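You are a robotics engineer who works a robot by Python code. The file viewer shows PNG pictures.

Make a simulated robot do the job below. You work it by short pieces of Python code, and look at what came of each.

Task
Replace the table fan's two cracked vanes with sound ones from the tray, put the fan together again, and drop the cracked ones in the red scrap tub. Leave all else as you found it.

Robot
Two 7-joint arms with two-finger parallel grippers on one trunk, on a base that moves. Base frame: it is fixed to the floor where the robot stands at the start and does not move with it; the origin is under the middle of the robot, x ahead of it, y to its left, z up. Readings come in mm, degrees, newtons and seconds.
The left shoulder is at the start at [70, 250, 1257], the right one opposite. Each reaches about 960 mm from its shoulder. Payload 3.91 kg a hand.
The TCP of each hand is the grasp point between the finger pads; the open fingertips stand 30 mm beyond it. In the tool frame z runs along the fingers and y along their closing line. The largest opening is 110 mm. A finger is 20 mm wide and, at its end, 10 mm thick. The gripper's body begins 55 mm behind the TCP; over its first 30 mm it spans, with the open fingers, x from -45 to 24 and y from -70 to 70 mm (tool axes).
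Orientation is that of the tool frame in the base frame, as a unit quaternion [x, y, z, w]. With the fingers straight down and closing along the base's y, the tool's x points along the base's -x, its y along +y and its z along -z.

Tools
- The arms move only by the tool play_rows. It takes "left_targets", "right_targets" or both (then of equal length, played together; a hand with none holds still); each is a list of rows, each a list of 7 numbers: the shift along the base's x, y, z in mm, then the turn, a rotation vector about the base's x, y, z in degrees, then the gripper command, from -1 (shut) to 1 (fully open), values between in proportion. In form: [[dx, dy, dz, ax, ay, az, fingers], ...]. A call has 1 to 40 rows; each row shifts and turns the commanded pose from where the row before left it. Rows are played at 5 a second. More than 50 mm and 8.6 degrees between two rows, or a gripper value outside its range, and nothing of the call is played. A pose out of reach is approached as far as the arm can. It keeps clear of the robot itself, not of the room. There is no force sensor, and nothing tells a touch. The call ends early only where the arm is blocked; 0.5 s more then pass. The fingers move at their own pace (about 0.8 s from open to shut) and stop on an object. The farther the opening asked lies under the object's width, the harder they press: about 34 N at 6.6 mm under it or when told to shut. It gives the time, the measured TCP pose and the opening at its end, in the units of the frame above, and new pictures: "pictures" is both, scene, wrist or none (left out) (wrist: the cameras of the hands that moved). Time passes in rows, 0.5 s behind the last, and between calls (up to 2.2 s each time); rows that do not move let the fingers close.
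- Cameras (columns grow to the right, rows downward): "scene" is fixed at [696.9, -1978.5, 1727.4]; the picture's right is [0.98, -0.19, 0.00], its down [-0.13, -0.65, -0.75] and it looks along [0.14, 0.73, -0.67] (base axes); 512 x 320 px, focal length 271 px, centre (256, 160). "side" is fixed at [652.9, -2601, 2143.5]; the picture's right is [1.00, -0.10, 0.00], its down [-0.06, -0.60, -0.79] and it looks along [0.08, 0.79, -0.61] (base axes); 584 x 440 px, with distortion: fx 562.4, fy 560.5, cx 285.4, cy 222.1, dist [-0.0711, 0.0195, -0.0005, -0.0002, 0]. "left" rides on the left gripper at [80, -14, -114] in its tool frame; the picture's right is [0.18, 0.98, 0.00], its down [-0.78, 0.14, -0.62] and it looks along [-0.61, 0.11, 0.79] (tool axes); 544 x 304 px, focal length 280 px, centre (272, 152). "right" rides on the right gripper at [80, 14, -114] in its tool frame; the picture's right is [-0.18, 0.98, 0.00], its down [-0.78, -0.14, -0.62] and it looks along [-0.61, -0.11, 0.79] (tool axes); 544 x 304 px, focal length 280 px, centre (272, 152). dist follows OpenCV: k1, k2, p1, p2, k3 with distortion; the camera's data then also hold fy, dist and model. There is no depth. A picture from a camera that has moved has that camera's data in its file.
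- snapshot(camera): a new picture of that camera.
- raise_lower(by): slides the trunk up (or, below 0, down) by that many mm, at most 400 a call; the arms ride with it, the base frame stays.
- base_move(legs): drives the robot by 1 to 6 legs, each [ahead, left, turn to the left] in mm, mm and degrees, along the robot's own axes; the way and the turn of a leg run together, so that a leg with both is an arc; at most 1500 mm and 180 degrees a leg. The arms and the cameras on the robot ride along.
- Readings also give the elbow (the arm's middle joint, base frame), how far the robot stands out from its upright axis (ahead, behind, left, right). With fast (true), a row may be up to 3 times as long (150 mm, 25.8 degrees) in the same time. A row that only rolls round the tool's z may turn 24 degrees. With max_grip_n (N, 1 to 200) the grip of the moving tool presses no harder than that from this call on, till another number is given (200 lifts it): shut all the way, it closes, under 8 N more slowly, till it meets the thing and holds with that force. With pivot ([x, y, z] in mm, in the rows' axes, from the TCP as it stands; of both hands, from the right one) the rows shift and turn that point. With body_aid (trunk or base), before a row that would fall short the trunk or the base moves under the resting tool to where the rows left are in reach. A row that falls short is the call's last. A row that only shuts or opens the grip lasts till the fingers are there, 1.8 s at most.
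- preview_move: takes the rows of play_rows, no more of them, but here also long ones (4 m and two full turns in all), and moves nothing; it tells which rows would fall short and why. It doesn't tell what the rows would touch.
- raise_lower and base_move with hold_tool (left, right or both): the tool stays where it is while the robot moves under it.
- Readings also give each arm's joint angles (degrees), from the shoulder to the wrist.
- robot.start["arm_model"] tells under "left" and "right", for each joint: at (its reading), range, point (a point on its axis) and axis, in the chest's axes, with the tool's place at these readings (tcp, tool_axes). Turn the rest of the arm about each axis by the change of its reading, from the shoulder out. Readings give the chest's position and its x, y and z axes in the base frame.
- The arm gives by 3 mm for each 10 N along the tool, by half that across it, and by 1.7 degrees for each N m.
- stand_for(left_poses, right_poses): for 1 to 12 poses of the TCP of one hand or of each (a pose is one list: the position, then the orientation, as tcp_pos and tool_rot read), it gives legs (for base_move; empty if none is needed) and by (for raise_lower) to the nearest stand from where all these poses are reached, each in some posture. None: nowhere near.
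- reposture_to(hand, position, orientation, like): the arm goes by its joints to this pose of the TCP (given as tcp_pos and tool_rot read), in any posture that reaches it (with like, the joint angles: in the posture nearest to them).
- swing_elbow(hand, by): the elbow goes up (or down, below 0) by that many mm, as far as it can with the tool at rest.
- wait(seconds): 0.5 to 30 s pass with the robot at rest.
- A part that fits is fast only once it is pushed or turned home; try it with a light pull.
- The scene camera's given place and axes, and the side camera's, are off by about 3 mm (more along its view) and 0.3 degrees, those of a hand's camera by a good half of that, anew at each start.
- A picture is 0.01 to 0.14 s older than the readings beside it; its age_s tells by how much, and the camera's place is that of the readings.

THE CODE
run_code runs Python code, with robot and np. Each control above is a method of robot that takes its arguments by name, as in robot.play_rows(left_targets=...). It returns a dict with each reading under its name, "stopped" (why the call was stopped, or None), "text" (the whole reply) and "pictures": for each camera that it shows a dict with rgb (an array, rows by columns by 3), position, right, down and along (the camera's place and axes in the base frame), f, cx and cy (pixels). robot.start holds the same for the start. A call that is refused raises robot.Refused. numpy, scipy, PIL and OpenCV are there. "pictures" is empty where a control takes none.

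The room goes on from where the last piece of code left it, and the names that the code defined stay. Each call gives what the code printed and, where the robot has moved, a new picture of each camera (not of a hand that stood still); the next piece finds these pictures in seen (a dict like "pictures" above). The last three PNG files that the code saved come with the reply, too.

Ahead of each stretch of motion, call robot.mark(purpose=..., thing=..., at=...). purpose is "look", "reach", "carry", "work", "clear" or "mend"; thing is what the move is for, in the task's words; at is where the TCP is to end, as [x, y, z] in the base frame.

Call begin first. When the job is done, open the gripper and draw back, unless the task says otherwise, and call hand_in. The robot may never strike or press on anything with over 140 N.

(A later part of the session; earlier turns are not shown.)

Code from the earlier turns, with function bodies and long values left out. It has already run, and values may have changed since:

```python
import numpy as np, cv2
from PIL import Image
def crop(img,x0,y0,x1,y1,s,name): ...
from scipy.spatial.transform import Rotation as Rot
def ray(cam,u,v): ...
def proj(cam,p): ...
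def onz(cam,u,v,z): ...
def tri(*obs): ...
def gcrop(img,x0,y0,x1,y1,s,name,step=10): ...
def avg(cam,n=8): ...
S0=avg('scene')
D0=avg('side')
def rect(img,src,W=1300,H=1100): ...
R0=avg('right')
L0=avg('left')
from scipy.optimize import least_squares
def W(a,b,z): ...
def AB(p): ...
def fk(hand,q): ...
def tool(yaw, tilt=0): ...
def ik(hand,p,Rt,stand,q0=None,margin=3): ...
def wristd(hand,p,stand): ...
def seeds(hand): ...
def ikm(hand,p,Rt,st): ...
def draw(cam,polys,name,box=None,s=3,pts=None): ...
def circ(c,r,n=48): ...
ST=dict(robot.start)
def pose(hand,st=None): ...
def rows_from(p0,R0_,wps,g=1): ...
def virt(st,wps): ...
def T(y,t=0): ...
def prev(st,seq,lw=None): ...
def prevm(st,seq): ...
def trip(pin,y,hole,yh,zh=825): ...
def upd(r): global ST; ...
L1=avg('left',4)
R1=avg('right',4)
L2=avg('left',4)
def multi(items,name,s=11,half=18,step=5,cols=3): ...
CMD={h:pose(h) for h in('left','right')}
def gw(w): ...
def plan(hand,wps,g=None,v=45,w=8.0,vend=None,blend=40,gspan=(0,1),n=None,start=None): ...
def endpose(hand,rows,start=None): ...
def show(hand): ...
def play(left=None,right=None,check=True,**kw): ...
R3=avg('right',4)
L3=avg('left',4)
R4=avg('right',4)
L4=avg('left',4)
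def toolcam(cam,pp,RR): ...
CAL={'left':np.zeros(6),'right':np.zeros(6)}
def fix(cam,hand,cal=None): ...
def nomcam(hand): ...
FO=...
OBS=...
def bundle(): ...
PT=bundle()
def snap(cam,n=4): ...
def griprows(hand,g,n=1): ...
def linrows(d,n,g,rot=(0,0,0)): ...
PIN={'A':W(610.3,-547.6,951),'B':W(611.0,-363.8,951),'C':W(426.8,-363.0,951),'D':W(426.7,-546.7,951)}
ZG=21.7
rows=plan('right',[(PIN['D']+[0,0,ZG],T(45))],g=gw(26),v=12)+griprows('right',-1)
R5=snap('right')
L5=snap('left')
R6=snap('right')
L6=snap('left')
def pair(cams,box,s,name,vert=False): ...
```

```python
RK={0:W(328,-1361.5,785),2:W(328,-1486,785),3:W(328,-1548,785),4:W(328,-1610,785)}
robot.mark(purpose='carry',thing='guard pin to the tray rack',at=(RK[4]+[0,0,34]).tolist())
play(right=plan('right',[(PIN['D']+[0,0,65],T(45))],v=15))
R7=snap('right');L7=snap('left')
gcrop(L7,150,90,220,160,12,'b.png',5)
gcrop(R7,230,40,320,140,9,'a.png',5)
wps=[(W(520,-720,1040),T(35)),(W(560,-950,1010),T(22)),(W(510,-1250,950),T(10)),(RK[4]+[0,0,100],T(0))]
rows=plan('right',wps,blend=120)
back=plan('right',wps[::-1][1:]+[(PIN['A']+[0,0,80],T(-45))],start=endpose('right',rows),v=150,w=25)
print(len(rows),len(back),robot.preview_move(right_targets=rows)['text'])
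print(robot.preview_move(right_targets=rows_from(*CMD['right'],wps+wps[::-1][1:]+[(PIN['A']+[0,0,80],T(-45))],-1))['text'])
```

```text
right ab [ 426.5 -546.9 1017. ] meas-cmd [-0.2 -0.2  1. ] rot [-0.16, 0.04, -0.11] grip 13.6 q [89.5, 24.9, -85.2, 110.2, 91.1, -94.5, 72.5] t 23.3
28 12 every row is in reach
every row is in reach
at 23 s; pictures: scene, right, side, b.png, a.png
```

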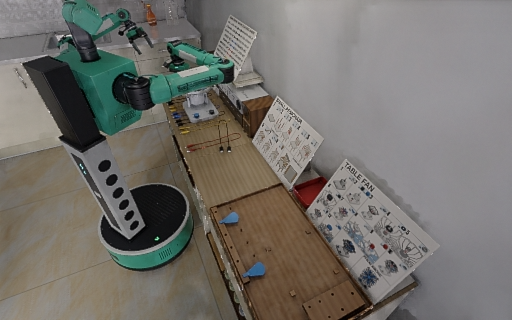

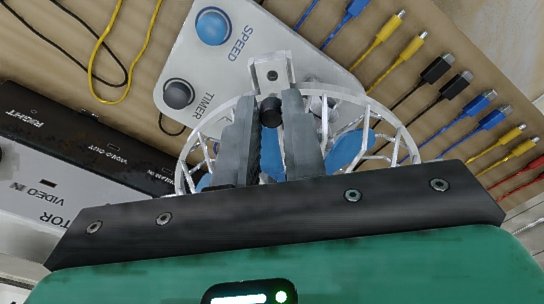

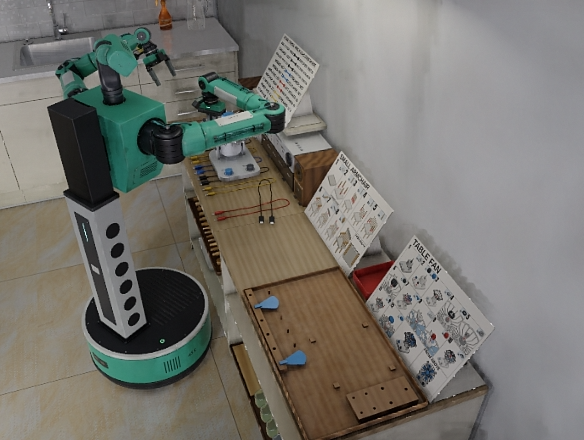

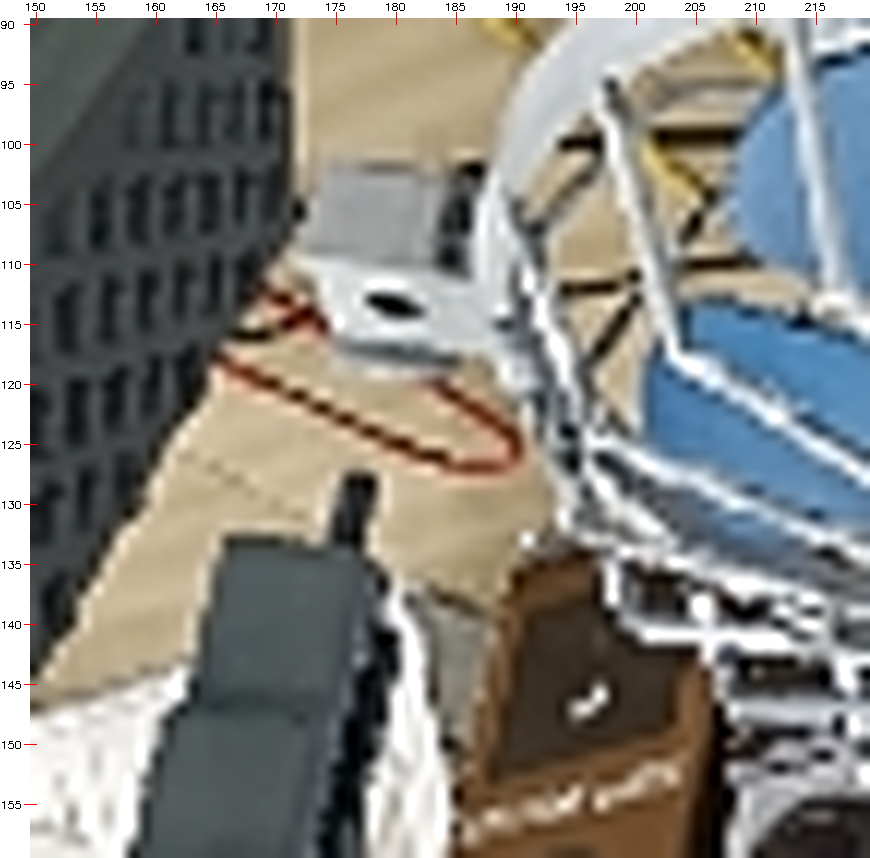

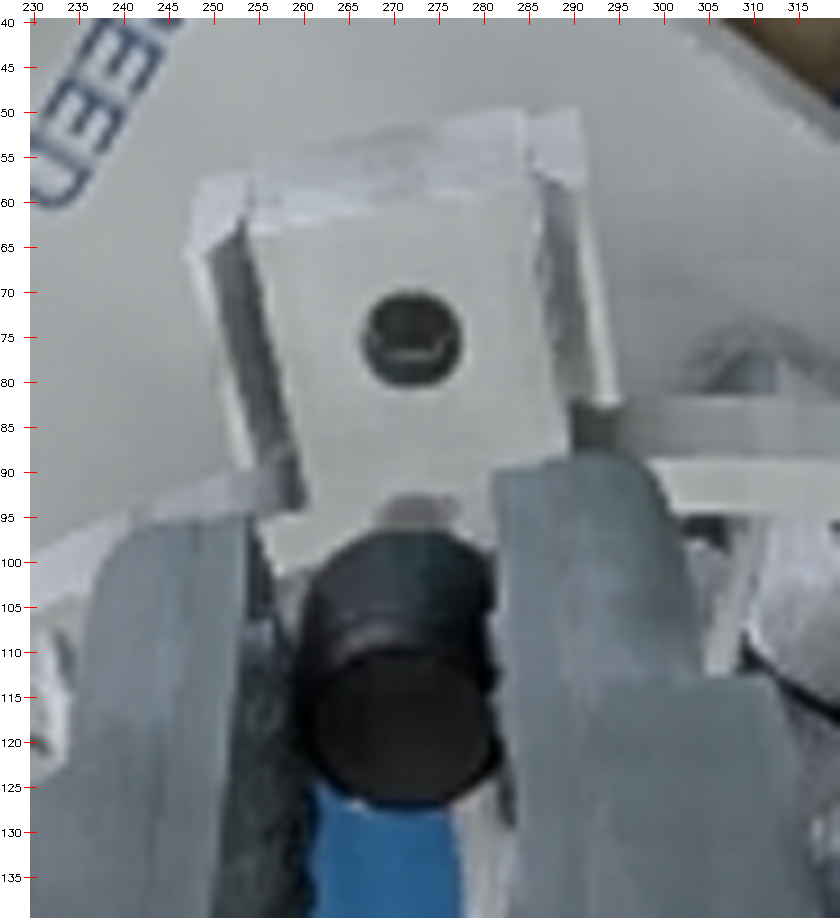

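```python
hD=tri((R7,272,75.3),(L7,180,113.3)); print('hole D',AB(hD[0]),hD[1], 'tip',AB(tri((L7,177,128),(R7,272.3,96.5))[0]))
print(toolcam(R7['raw'],*CMD['right'])['position'])
play(right=rows)
R8=snap('right')
print(toolcam(R8['raw'],*CMD['right'])['position'])
gcrop(R8,130,0,420,180,4,'a.png')
```

```text
hole D [ 427.3 -547.   937.7] [1.3, 1.3] tip [ 428.2 -546.   967.8]
[  79.3   12.9 -115. ]
right ab [  327.8 -1610.    885.8] meas-cmd [-0.2 -0.   0.8] rot [0.13, -0.1, 0.1] grip 13.6 q [92.4, 139.1, -106.1, 62.8, 95.2, -76.3, -44.5] t 29.9
[  78.1   12.4 -113.3]
at 30 s; pictures: scene, right, side, a.png
```

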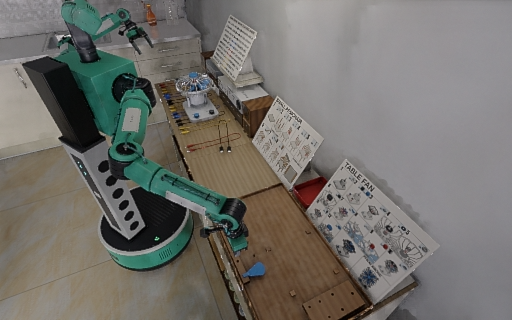

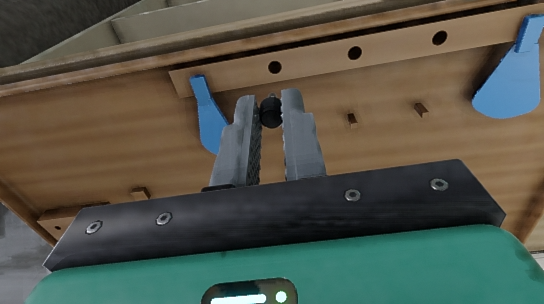

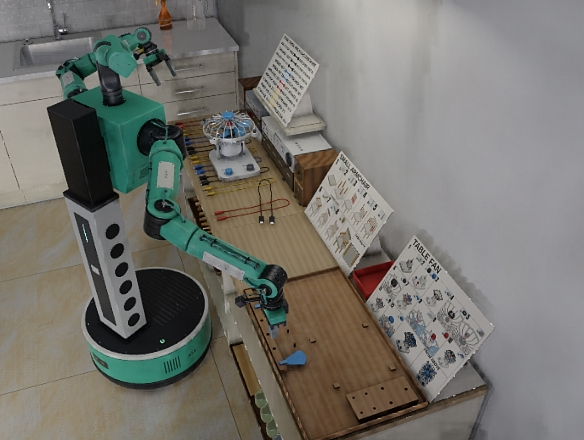

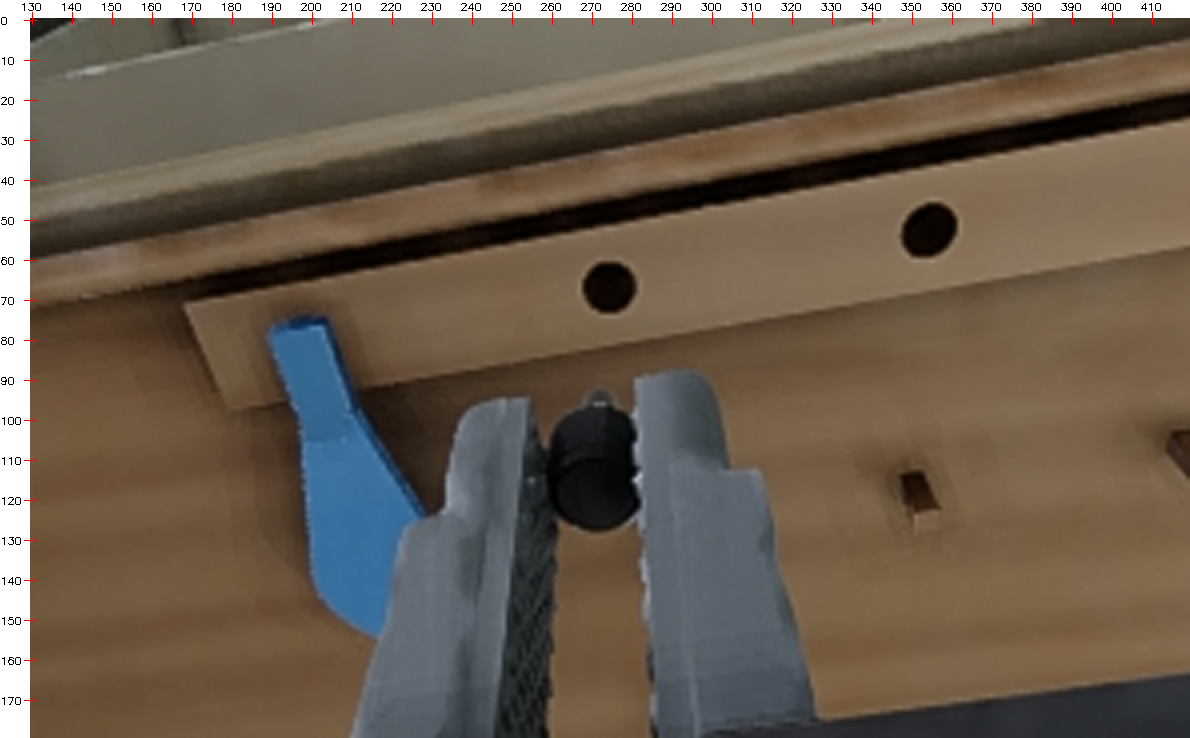

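```python
def cmdcam(hand,img,ps=None):
    p,Rm=ps or CMD[hand]; c=fix(nomcam(hand),hand); c.pop('raw')
    c['position']=p+Rm@c['position']
    for k in('right','down','along'): c[k]=Rm@c[k]
    c['rgb']=img; c['pose']=(p.copy(),Rm.copy()); return c
def sc(hand,n=4):
    a=avg(hand,n); c=cmdcam(hand,a['rgb']); c['meas']=fix(a,hand); return c
def blob(cam,u,v,r=12,dark=True):
    g=cam['rgb'].astype(float).mean(2); x0,y0=int(round(u))-r,int(round(v))-r; x0=max(x0,0);y0=max(y0,0)
    w=cv2.resize(g[y0:y0+2*r+1,x0:x0+2*r+1],None,fx=8,fy=8,interpolation=cv2.INTER_CUBIC)
    c0=(int((v-y0+.5)*8),int((u-x0+.5)*8)); inner=np.median(w[c0[0]-12:c0[0]+12,c0[1]-12:c0[1]+12]); outer=np.median(np.r_[w[0],w[-1],w[:,0],w[:,-1]])
    m=((w<(inner+outer)/2) if dark else (w>(inner+outer)/2)).astype(np.uint8); n,lab=cv2.connectedComponents(m); m=(lab==lab[c0]).astype(np.uint8)
    cs=max(cv2.findContours(m,cv2.RETR_EXTERNAL,cv2.CHAIN_APPROX_NONE)[0],key=len); (cx,cy),(a,b),an=cv2.fitEllipse(cs)
    return (cx+.5)/8-.5+x0,(cy+.5)/8-.5+y0,a/8,b/8
R8c=cmdcam('right',R8['rgb'])
hs=[blob(R8c,u,v) for u,v in[(274.4,66.7),(354.3,52.4),(440,37.5)]]; print(np.round(hs,1))
for z in(780,785,790): print(z,[AB(onz(R8c,h[0],h[1],z)) for h in hs])
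for h,(sp,dp) in zip(hs,[((237.3,260.5),(273.8,348.2)),((230.7,246.8),(267.5,333.7)),((225.3,234),(261.3,320))]):
    print(AB(tri((R8c,h[0],h[1]),(S0,*sp))[0]),AB(tri((R8c,h[0],h[1]),(D0,*dp))[0]))
```

```text
[[274.4  66.9  12.6  13. ]
 [354.3  52.6  12.2  14.9]
 [439.3  37.5  11.7  17.1]]
780 [array([  333.2, -1608.3,   780. ]), array([  333. , -1545.2,   780. ]), array([  332.8, -1482.3,   780. ])]
785 [array([  331.3, -1608. ,   785. ]), array([  331.1, -1546.3,   785. ]), array([  330.9, -1484.9,   785. ])]
790 [array([  329.4, -1607.7,   790. ]), array([  329.2, -1547.5,   790. ]), array([  329. , -1487.4,   790. ])]
[  329.8 -1608.7   783.8] [  332.5 -1607.6   787.9]
[  327.4 -1548.6   789.2] [  332.5 -1546.5   788.8]
[  326.4 -1491.1   795.1] [  332.1 -1485.9   789.9]
at 30 s; pictures: none, as the robot has not moved
```

```python
play(right=plan('right',[(W(330.7,-1607.9,845),T(0))],v=20))
R9=sc('right')
h9=[blob(R9,*proj(R9,onz(R8c,h[0],h[1],786)),r=13) for h in hs[1:]]; print(np.round(h9,1))
for a,b in zip(hs[1:],h9): print(AB(tri((R8c,a[0],a[1]),(R9,b[0],b[1]))[0]))
for z in(783,786,789): print(z,[AB(onz(R9,h[0],h[1],z)) for h in h9],[AB(onz(R8c,h[0],h[1],z)) for h in hs[1:]])
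pc=CMD['right'][0]
draw(R9,[circ([pc[0],pc[1],786],5),circ(pc-[0,0,48.2],2.5)],'a.png',(230,50,320,140),10)
```

```text
right ab [  331.5 -1608.8   845.3] meas-cmd [ 0.8 -0.9  0.3] rot [0.13, -0.1, 0.1] grip 13.6 q [96.6, 138.2, -110.6, 61.0, 93.7, -73.5, -44.8] t 31.2
[[365.5  70.5  14.   17.6]
 [466.9  53.4  13.2  20.9]]
[  329.6 -1547.3   788.9]
[  330.3 -1485.9   786.9]
783 [array([  332.3, -1545.7,   783. ]), array([  332.2, -1483.6,   783. ])] [array([  331.8, -1545.9,   783. ]), array([  331.7, -1483.8,   783. ])]
786 [array([  330.9, -1546.5,   786. ]), array([  330.8, -1485.5,   786. ])] [array([  330.7, -1546.6,   786. ]), array([  330.5, -1485.4,   786. ])]
789 [array([  329.6, -1547.3,   789. ]), array([  329.5, -1487.3,   789. ])] [array([  329.5, -1547.3,   789. ]), array([  329.4, -1486.9,   789. ])]
at 31 s; pictures: scene, right, side, a.png
```

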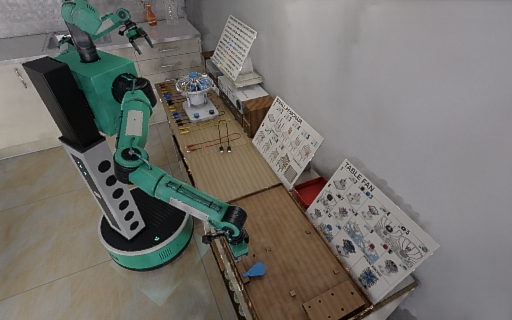

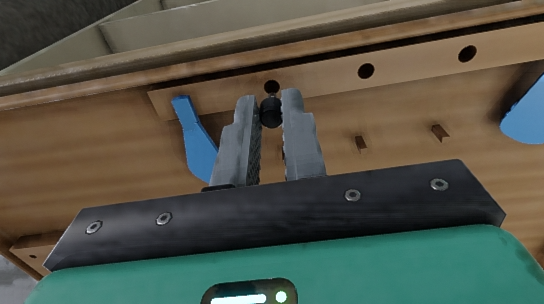

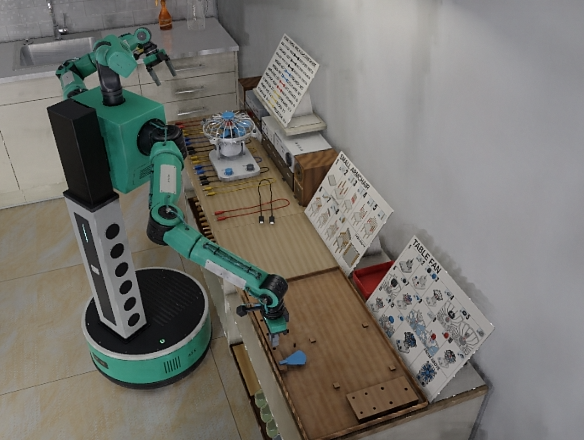

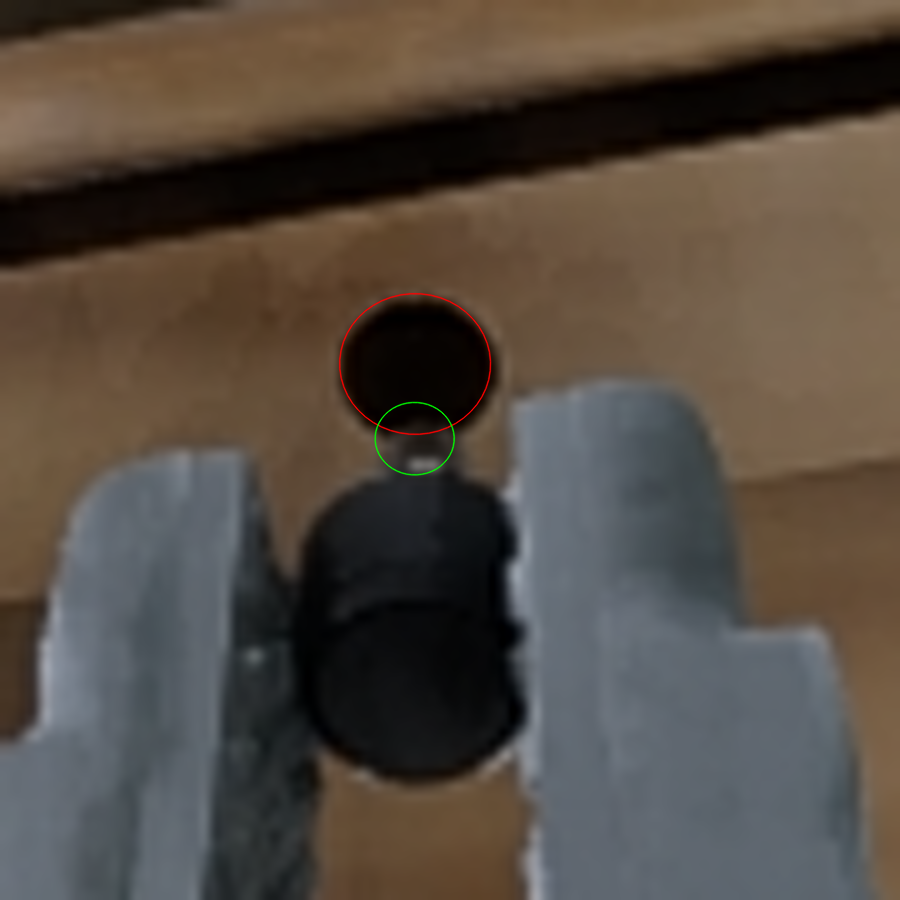

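```python
ZR=787.0
play(right=plan('right',[(W(329.9,-1607.8,838),T(0)),(W(329.9,-1607.8,ZR+35.6),T(0))],v=7,blend=3))
R10=sc('right')
h10=[blob(R10,*proj(R10,onz(R8c,h[0],h[1],ZR)),r=15) for h in hs[1:]]
print([AB(onz(R10,h[0],h[1],ZR)) for h in h10])
for a,b in zip(hs[1:],h10): print(AB(tri((R8c,a[0],a[1]),(R10,b[0],b[1]))[0]))
pair([R9,R10],(230,60,320,150),7,'a.png')
```

```text
right ab [  329.2 -1608.3   822.3] meas-cmd [-0.7 -0.5 -0.3] rot [0.14, -0.21, 0.1] grip 13.6 q [99.1, 138.0, -113.1, 59.7, 92.9, -72.0, -45.3] t 32.8
[array([  330.3, -1547.8,   787. ]), array([  330.1, -1487.3,   787. ])]
[  331.6 -1546.5   784.1]
[  332.4 -1483.6   782.1]
at 33 s; pictures: scene, right, side, a.png
```

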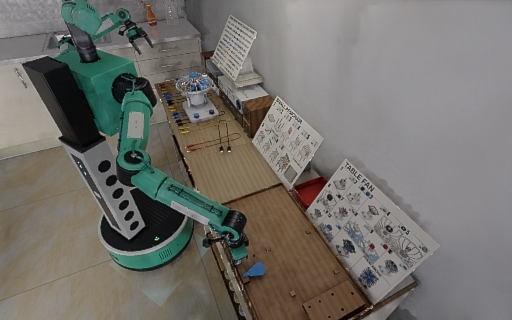

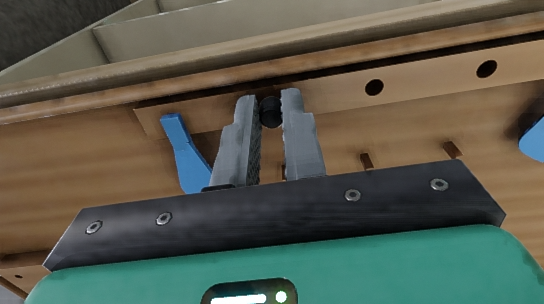

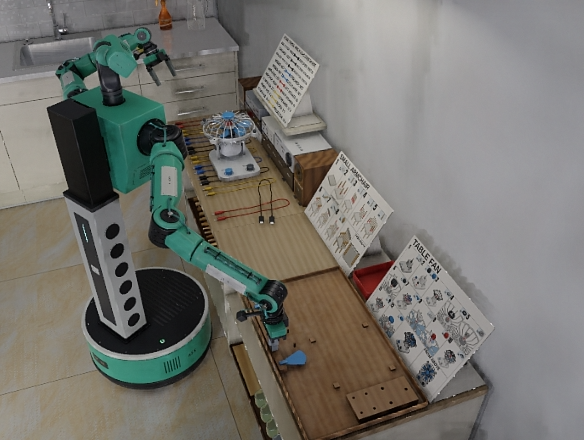

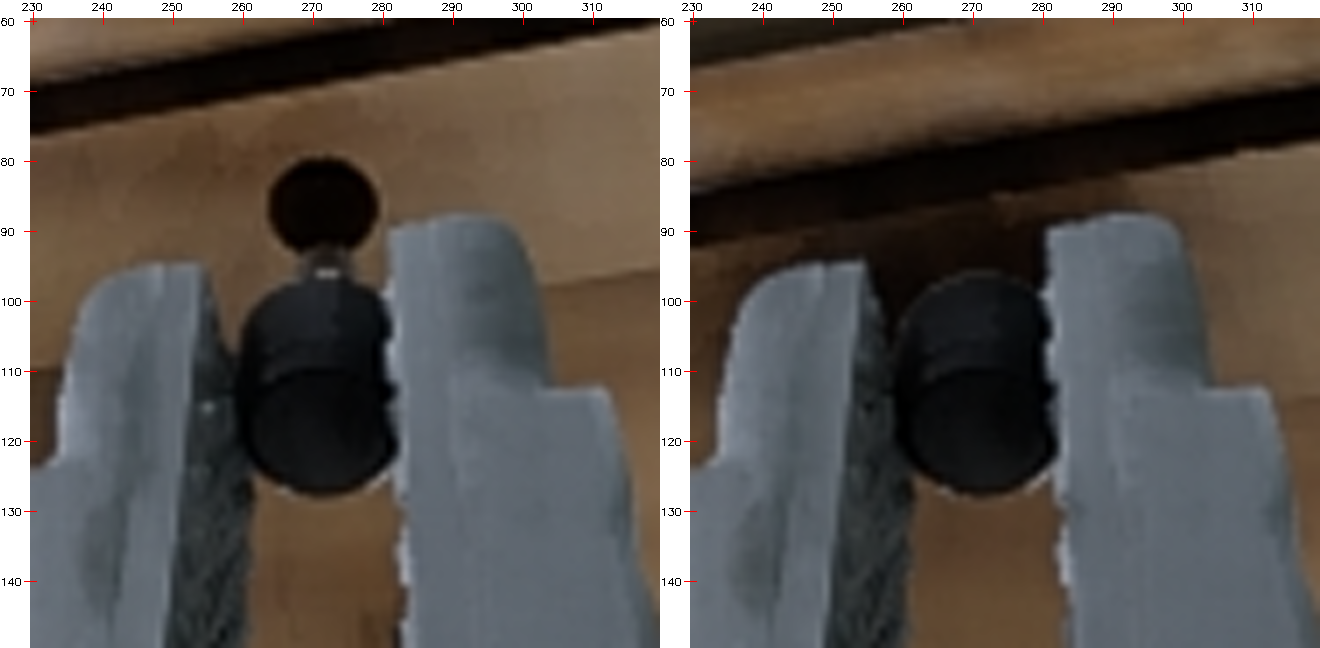

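```python
robot.mark(purpose='clear',thing='guard pin',at=(CMD['right'][0]+[0,0,30]).tolist())
play(right=griprows('right',gw(30))+linrows([0,0,10],1,gw(30))+linrows([0,0,20],1,gw(30)))
R11=sc('right'); gcrop(R11,230,50,320,140,7,'a.png')
PARK={'D':dict(tcp=W(329.9,-1607.8,ZR+35.6),cam=R11)}
LOOK=(W(615,-1688,1005),T(-31,46))
robot.mark(purpose='look',thing='table fan instruction sheet',at=LOOK[0].tolist())
rows=plan('right',[(W(370,-1615,910),T(-5,6)),LOOK])
print(robot.preview_move(right_targets=rows_from(*CMD['right'],[(W(370,-1615,910),T(-5,6)),LOOK,(W(560,-1300,1010),T(-35,15)),(W(570,-950,1040),T(-40,0)),(PIN['A']+[0,0,70],T(-45))]))['text'])
play(right=rows)
RS=sc('right',8)
Image.fromarray(cv2.resize(RS['rgb'][::-1,::-1][110:],None,fx=3,fy=3,interpolation=cv2.INTER_LANCZOS4)).save('b.png')
```

```text
right ab [  331.7 -1605.9   851.7] meas-cmd [ 1.8  1.9 -0.9] rot [0.13, -0.1, 0.1] grip 30.4 q [95.9, 138.6, -109.7, 61.9, 93.7, -74.1, -44.3] t 34.1
every row is in reach
right ab [  614.4 -1687.4  1006. ] meas-cmd [-0.6  0.6  1. ] rot [0.04, -0.15, 0.07] grip 30.4 q [104.3, 117.8, -94.3, 42.7, 91.2, -45.9, -16.5] t 36.8
at 37 s; pictures: scene, right, side, a.png, b.png
```

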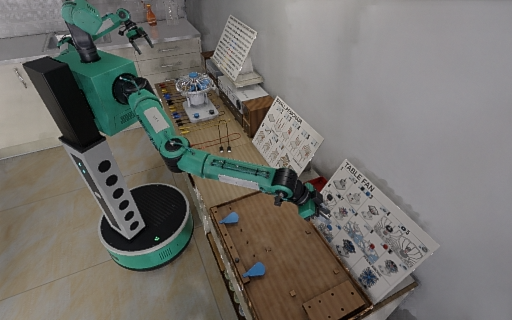

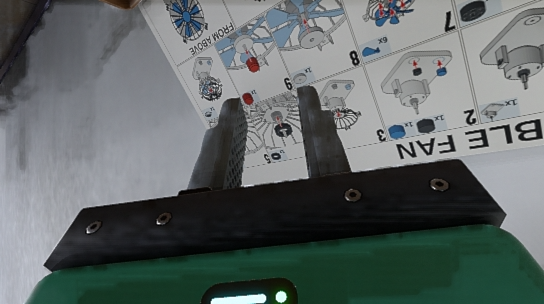

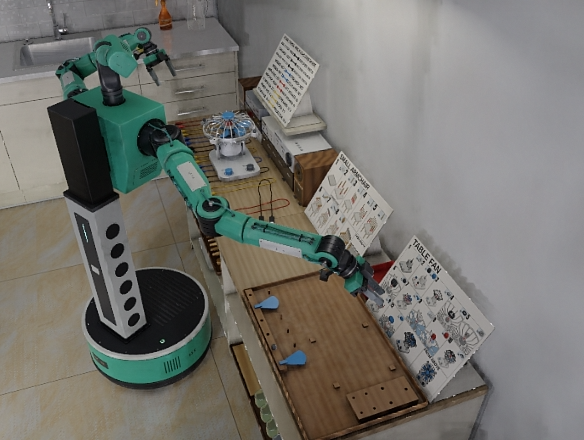

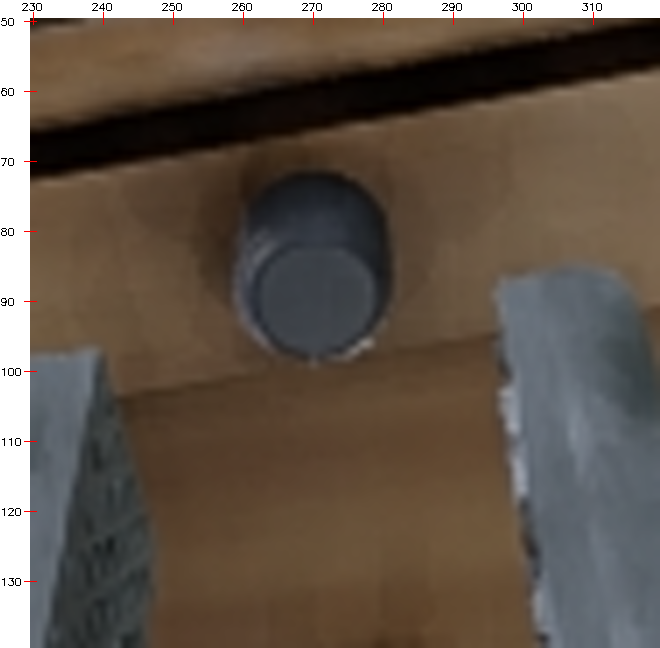

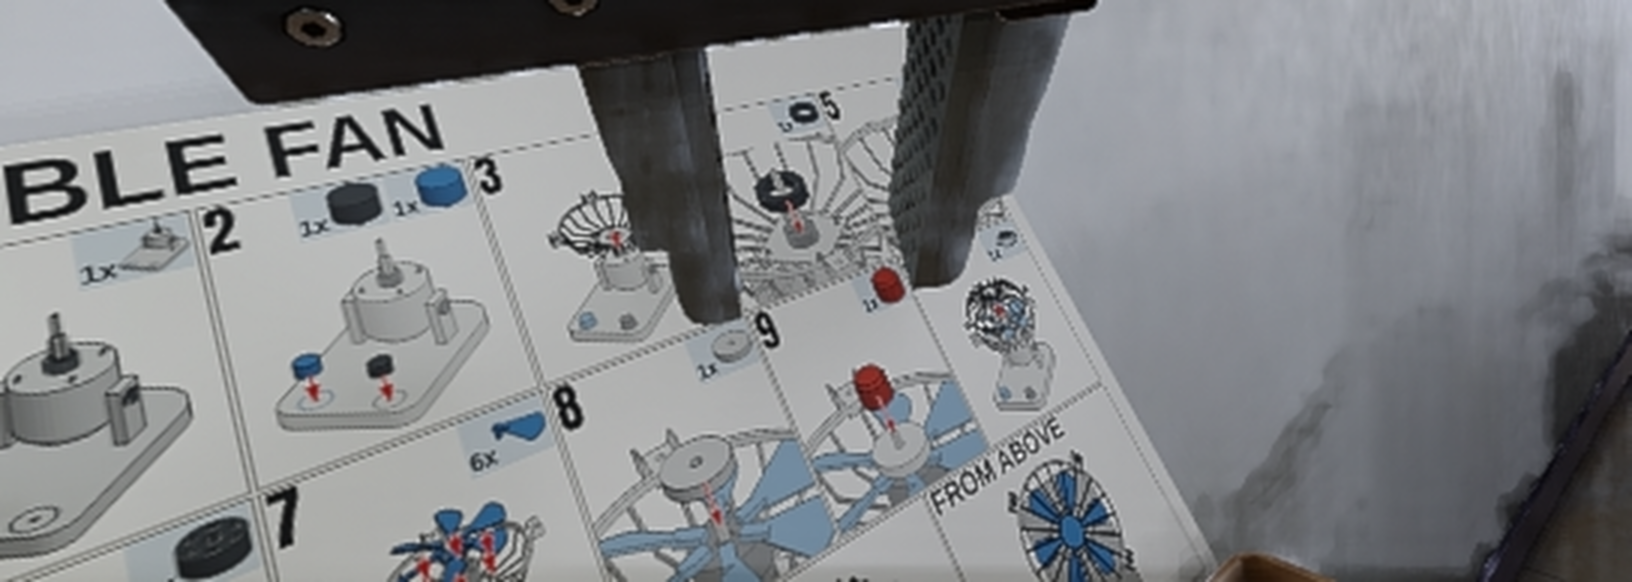

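```python
im=RS['rgb'][0:110,205:430][::-1,::-1]
Image.fromarray(cv2.resize(im,None,fx=7,fy=7,interpolation=cv2.INTER_LANCZOS4)).save('a.png')
print(AB(onz(R11,270.3,89.7,800)))
```

```text
[  329.4 -1608.2   800. ]
at 37 s; pictures: a.png
```

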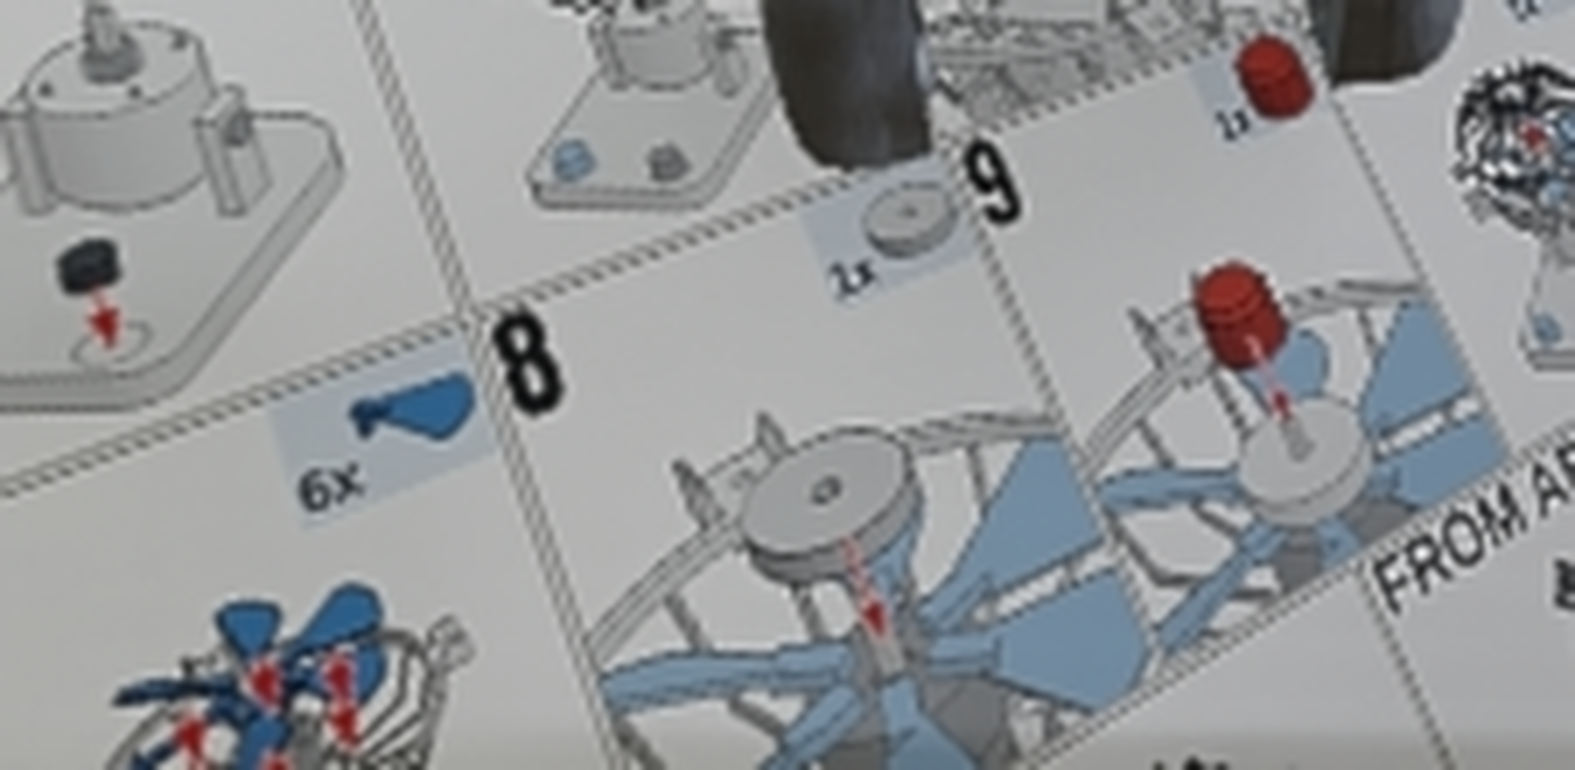

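```python
from scipy.ndimage import map_coordinates, gaussian_filter
def hullpts(cam,rings,c,n=60):
    P=np.vstack([circ(np.array(c)+[0,0,dz],r,n)[:-1] for r,dz in rings]); uv=proj(cam,P).astype(np.float32)
    return cv2.convexHull(uv)[:,0]
def resample(h,n=100):
    h=np.vstack([h,h[:1]]); s=np.r_[0,np.cumsum(np.linalg.norm(np.diff(h,axis=0),axis=1))]; t=np.linspace(0,s[-1],n,endpoint=False)
    q=np.stack([np.interp(t,s,h[:,0]),np.interp(t,s,h[:,1])],1); d=np.roll(q,-1,0)-np.roll(q,1,0); nr=np.stack([d[:,1],-d[:,0]],1); nr/=np.linalg.norm(nr,axis=1)[:,None]
    return q,nr
HEAD=[(7,-13.2),(7,-1.3),(5.7,0)]
def fitsil(cam,c,rings=HEAD,rng=4,name=None,box=26,s=10):
    img=gaussian_filter(cam['rgb'].astype(float),(0.5,0.5,0))
    def score(d):
        q,nr=resample(hullpts(cam,rings,c+np.r_[d,0]))
        a=np.stack([map_coordinates(img[...,k],(q+nr*.8)[:,::-1].T,order=1)-map_coordinates(img[...,k],(q-nr*.8)[:,::-1].T,order=1) for k in range(3)],1)
        return np.mean(np.sqrt(np.linalg.norm(a,axis=1)))
    best=np.zeros(2)
    for st_,r_ in((0.5,rng),(0.1,0.5)):
        g=np.arange(-r_,r_+1e-6,st_); cand=[best+[x,y] for x in g for y in g]; best=cand[int(np.argmax([score(d) for d in cand]))]
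    p=c+np.r_[best,0]
    if name:
        u,v=proj(cam,p+[0,0,rings[0][1]/2]).astype(int); draw(cam,[circ(p+[0,0,dz],r) for r,dz in (rings[0],rings[-1])],name,(u-box,max(v-box,0),u+box,v+box),s)
    return p
print('check D fan',AB(fitsil(cmdcam('right',R4['rgb'],(W(426.3,-547.1,996),T(45))),PIN['D'])),' D rack',AB(fitsil(R11,W(330,-1608,800.2))))
robot.mark(purpose='reach',thing='guard pin (far right)',at=(PIN['A']+[0,0,ZG]).tolist())
play(right=plan('right',[(W(560,-1300,1010),T(-35,15)),(W(570,-950,1040),T(-40,0)),(PIN['A']+W(-10,-60,95),T(-45)),(PIN['A']+[0,0,48],T(-45))],blend=60))
R12=sc('right'); pA=fitsil(R12,PIN['A'],name='a.png'); print(AB(pA),AB(PIN['A']))
```

```text
check D fan [ 426.4 -545.3  951. ]  D rack [  329.  -1608.    800.2]
right ab [ 610.2 -548.6  999.8] meas-cmd [-0.1 -1.   0.8] rot [-0.03, -0.11, 0.02] grip 30.4 q [82.4, 29.1, -77.2, 86.9, 82.5, -98.6, 133.5] t 43.4
[ 610.  -544.1  951. ] [ 610.3 -547.6  951. ]
at 43 s; pictures: scene, right, side, a.png
```

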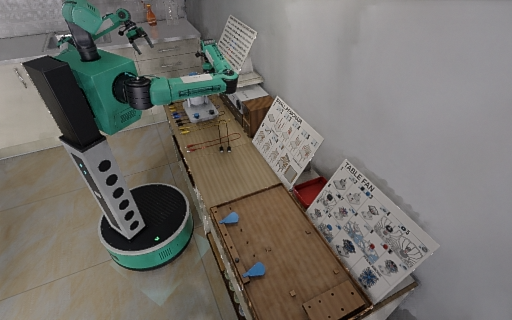

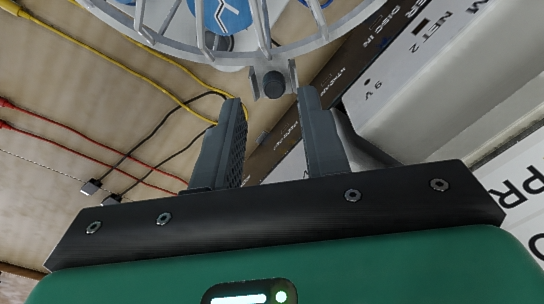

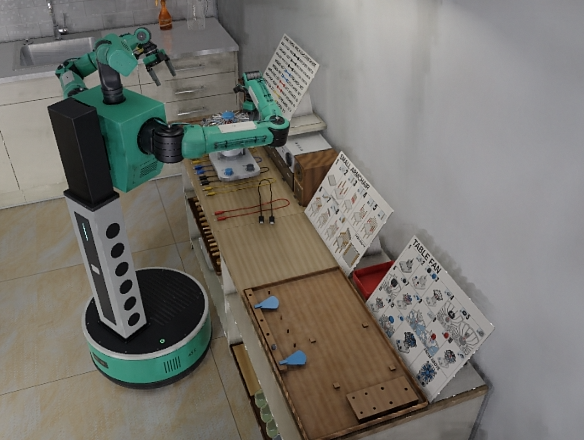

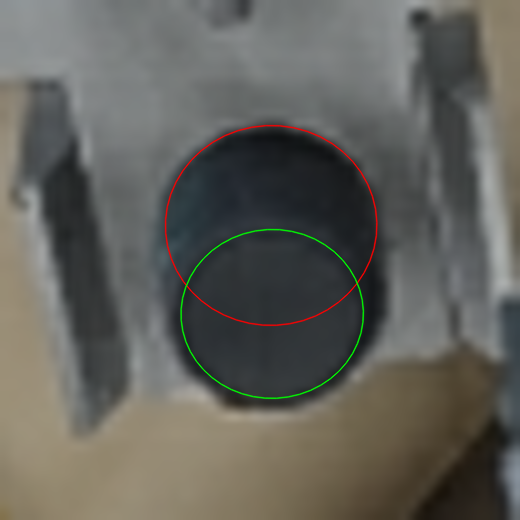

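```python
m=dict(R12['meas']); print(AB(m['position']-R12['position']),AB(fitsil(m,PIN['A'])))
L12=sc('left')
pc,Rc=CMD['right']
fing=lambda w,ps: [ [ps[0]+ps[1]@np.array(q) for q in [(10,s*(w/2+1),-20),(10,s*(w/2+1),30),(-10,s*(w/2+1),30),(-10,s*(w/2+1),-20)]] for s in(-1,1)]
draw(L12,[circ(PIN['C'],5.7),circ(PIN['B'],5.7),circ(PIN['A'],5.7),circ(PIN['D']-[0,0,13.2],4)]+fing(30.4,CMD['right']),'a.png',(165,60,335,185),7)
```

```text
[ 1.8 -0.2 -0.3] [ 612.3 -544.7  951. ]
at 43 s; pictures: a.png
```

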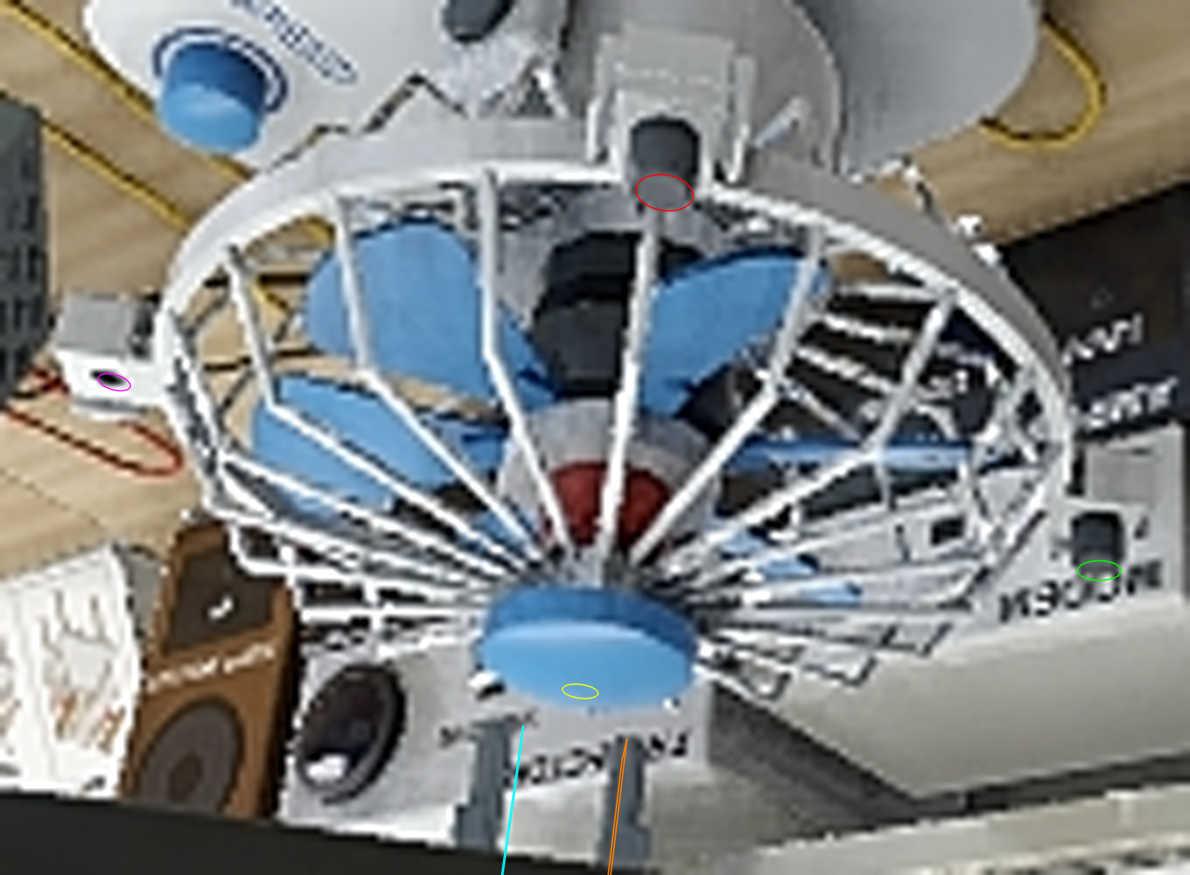

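```python
HEAD=[(7.25,-13.2),(7.25,-1.3),(5.9,0)]
pA=fitsil(R12,pA); print(AB(pA))
play(right=plan('right',[(pA+[0,0,ZG+12],T(-45)),(pA+[0,0,ZG],T(-45))],g=gw(26),v=12,blend=4))
R13=sc('right'); p2=fitsil(R13,pA,name='a.png',box=34); print(AB(p2))
```

```text
[ 610.  -544.1  951. ]
right ab [ 610.6 -546.   973.5] meas-cmd [ 0.6 -1.9  0.8] rot [-0.03, -0.11, 0.02] grip 25.6 q [80.3, 28.6, -77.9, 86.2, 80.7, -96.7, 133.3] t 45.0
[ 609.9 -544.6  951. ]
at 45 s; pictures: scene, right, side, a.png
```

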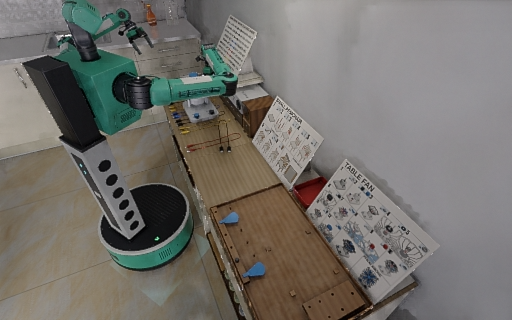

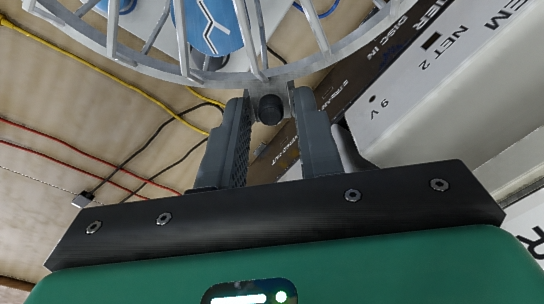

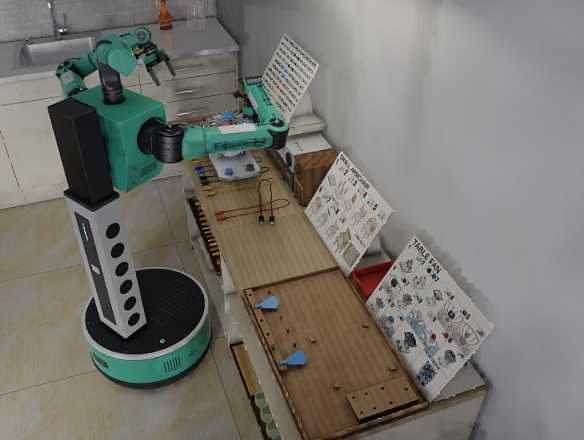

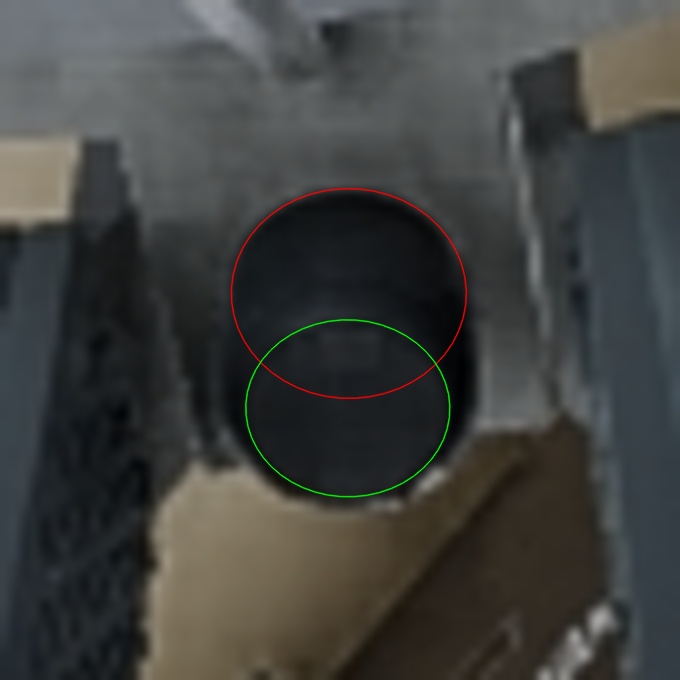

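```python
HOME={'D':dict(tcp=PIN['D']+[0,0,ZG],yaw=45)}
def pullpin(k,yaw):
    HOME[k]=dict(tcp=CMD['right'][0].copy(),yaw=yaw)
    robot.mark(purpose='work',thing='guard pin (pull it out)',at=(CMD['right'][0]+[0,0,40]).tolist())
    play(right=griprows('right',-1)+linrows([0,0,16],5,-1)+linrows([0,0,24],2,-1))
    c=sc('right'); HOME[k]['cam']=c
    tip=fitsil(c,CMD['right'][0]-[0,0,ZG],rng=2); HOME[k]['inhand']=CMD['right'][1].T@(tip-CMD['right'][0]); print('in hand',HOME[k]['inhand'])
    return c
def torack(i,yaw,first=[]):
    robot.mark(purpose='carry',thing='guard pin to the tray rack',at=(RK[i]+[0,0,35.6]).tolist())
    mid=[(W(570,-750,1045),T(yaw*.75)),(W(570,-950,1010),T(yaw*.5)),(W(520,-1220,950),T(yaw*.2))]
    play(right=plan('right',first+mid+[(RK[i]+W(15,15,115),T(0)),(RK[i]+[0,0,62],T(0))],blend=100))
    c=sc('right'); u,v=proj(c,RK[i]); h=blob(c,u,v,r=10); p=onz(c,h[0],h[1],ZR); print('hole',np.round(h,1),AB(p),AB(RK[i]))
    draw(c,[circ(p,4.8),circ(CMD['right'][0]-[0,0,48.2],2.5)],'b.png',(230,50,320,140),7)
    return c,p
RK={0:W(329.6,-1363,ZR),2:W(330.1,-1486,ZR),3:W(330.3,-1547,ZR),4:W(330.4,-1607.8,ZR)}
c=pullpin('A',-45); gcrop(c,230,50,320,140,7,'a.png')
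if ST['right_grip_width']>10:
    c,ph=torack(3,-45,[(CMD['right'][0]+W(0,-20,30),T(-45))])
```

```text
right ab [ 609.8 -544.  1013.2] meas-cmd [-0.2  0.1  0.5] rot [-0.14, -0.08, 0.02] grip 13.0 q [83.9, 28.5, -77.1, 86.2, 83.6, -99.6, 133.7] t 47.3
in hand [-0.1 -0.5 21.7]
right ab [  330.  -1546.7   850.5] meas-cmd [-0.3  0.3  1.5] rot [-0.16, 0.33, 0.1] grip 13.0 q [87.3, 142.2, -113.7, 77.7, 97.9, -65.9, -34.5] t 53.7
hole [271.7  84.4  13.3  15.4] [  330.6 -1546.6   787. ] [  330.3 -1547.    787. ]
at 54 s; pictures: scene, right, side, a.png, b.png
```

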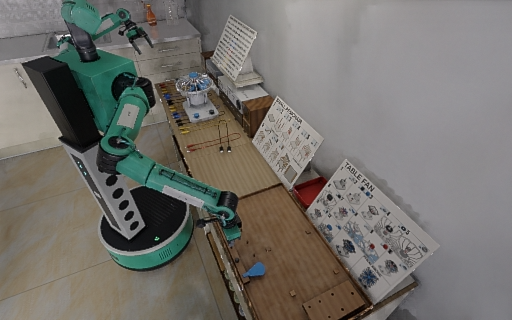

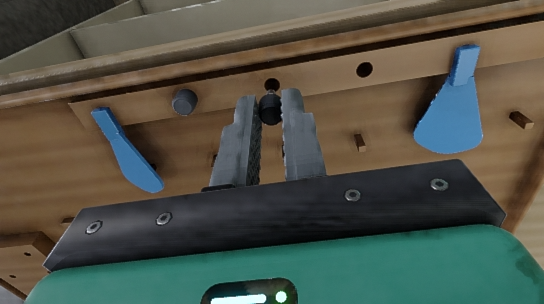

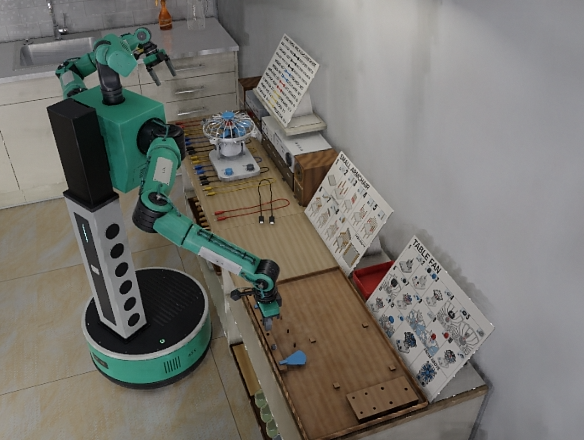

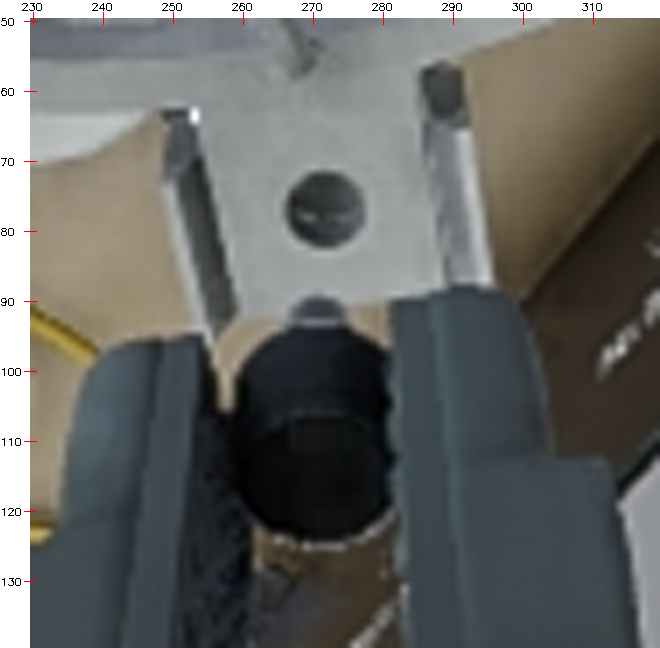

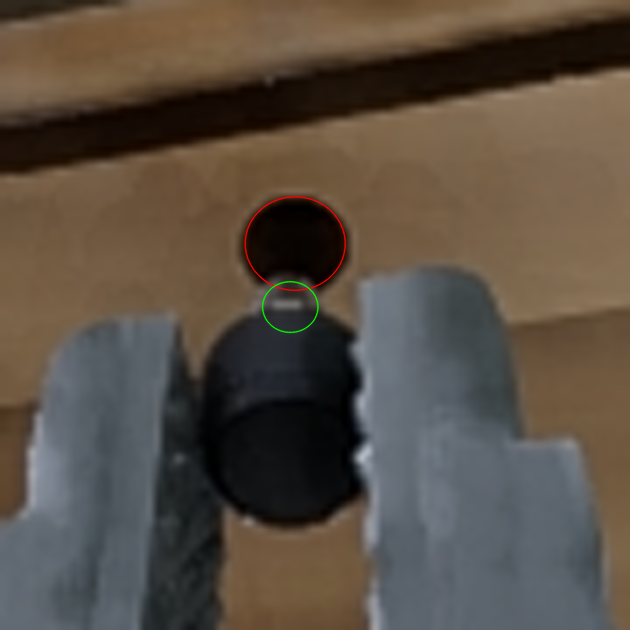

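```python
def parkpin(k,ph):
    t=ph+[0,0,35.6]-CMD['right'][1]@np.r_[HOME[k]['inhand'][:2],0]
    play(right=plan('right',[(t+[0,0,15],T(0)),(t,T(0))],v=8,blend=3))
    robot.mark(purpose='clear',thing='guard pin',at=(t+[0,0,30]).tolist())
    play(right=griprows('right',gw(30))+linrows([0,0,10],1,gw(30))+linrows([0,0,20],1,gw(30)))
    c=sc('right'); PARK[k]=dict(tcp=t,cam=c); q=fitsil(c,W(*AB(ph)[:2],800.2),name='a.png',s=7); PARK[k]['head']=q; print('parked',AB(q))
def topin(k,yaw,name,via=[]):
    robot.mark(purpose='reach',thing=name,at=(PIN[k]+[0,0,ZG]).tolist())
    mid=[(CMD['right'][0]+W(20,20,60),T(0)),(W(520,-1220,960),T(yaw*.2)),(W(570,-950,1020),T(yaw*.5)),(W(570,-750,1065),T(yaw*.75))]
    play(right=plan('right',mid+via+[(PIN[k]+[0,0,48],T(yaw))],blend=70))
    c=sc('right'); p=fitsil(c,PIN[k],rng=5,name='b.png',s=8); print(AB(p),AB(PIN[k])); return p
parkpin('A',ph)
pB=topin('B',45,'guard pin (far left)',[(W(600,-520,1075),T(42)),(PIN['B']+W(0,-10,105),T(45))])
```

```text
right ab [  330.9 -1545.6   822.1] meas-cmd [ 0.4  0.5 -0.5] rot [-0.03, 0.23, 0.22] grip 13.0 q [89.9, 141.3, -117.0, 76.2, 96.9, -64.0, -34.6] t 55.3
right ab [  329.9 -1546.8   851.5] meas-cmd [-0.7 -0.7 -1.1] rot [-0.04, 0.34, 0.22] grip 30.4 q [88.0, 142.5, -113.0, 77.9, 97.0, -66.9, -34.3] t 56.6
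parked [  330.  -1545.5   800.2]
right ab [ 612.6 -365.4  995.5] meas-cmd [ 1.6 -1.6 -3.5] rot [-0.16, 0.04, -0.27] grip 30.4 q [88.6, -0.3, -84.4, 45.1, 84.9, -92.9, 32.7] t 64.2
[ 610.7 -359.5  951. ] [ 611.  -363.8  951. ]
at 64 s; pictures: scene, right, side, a.png, b.png
```

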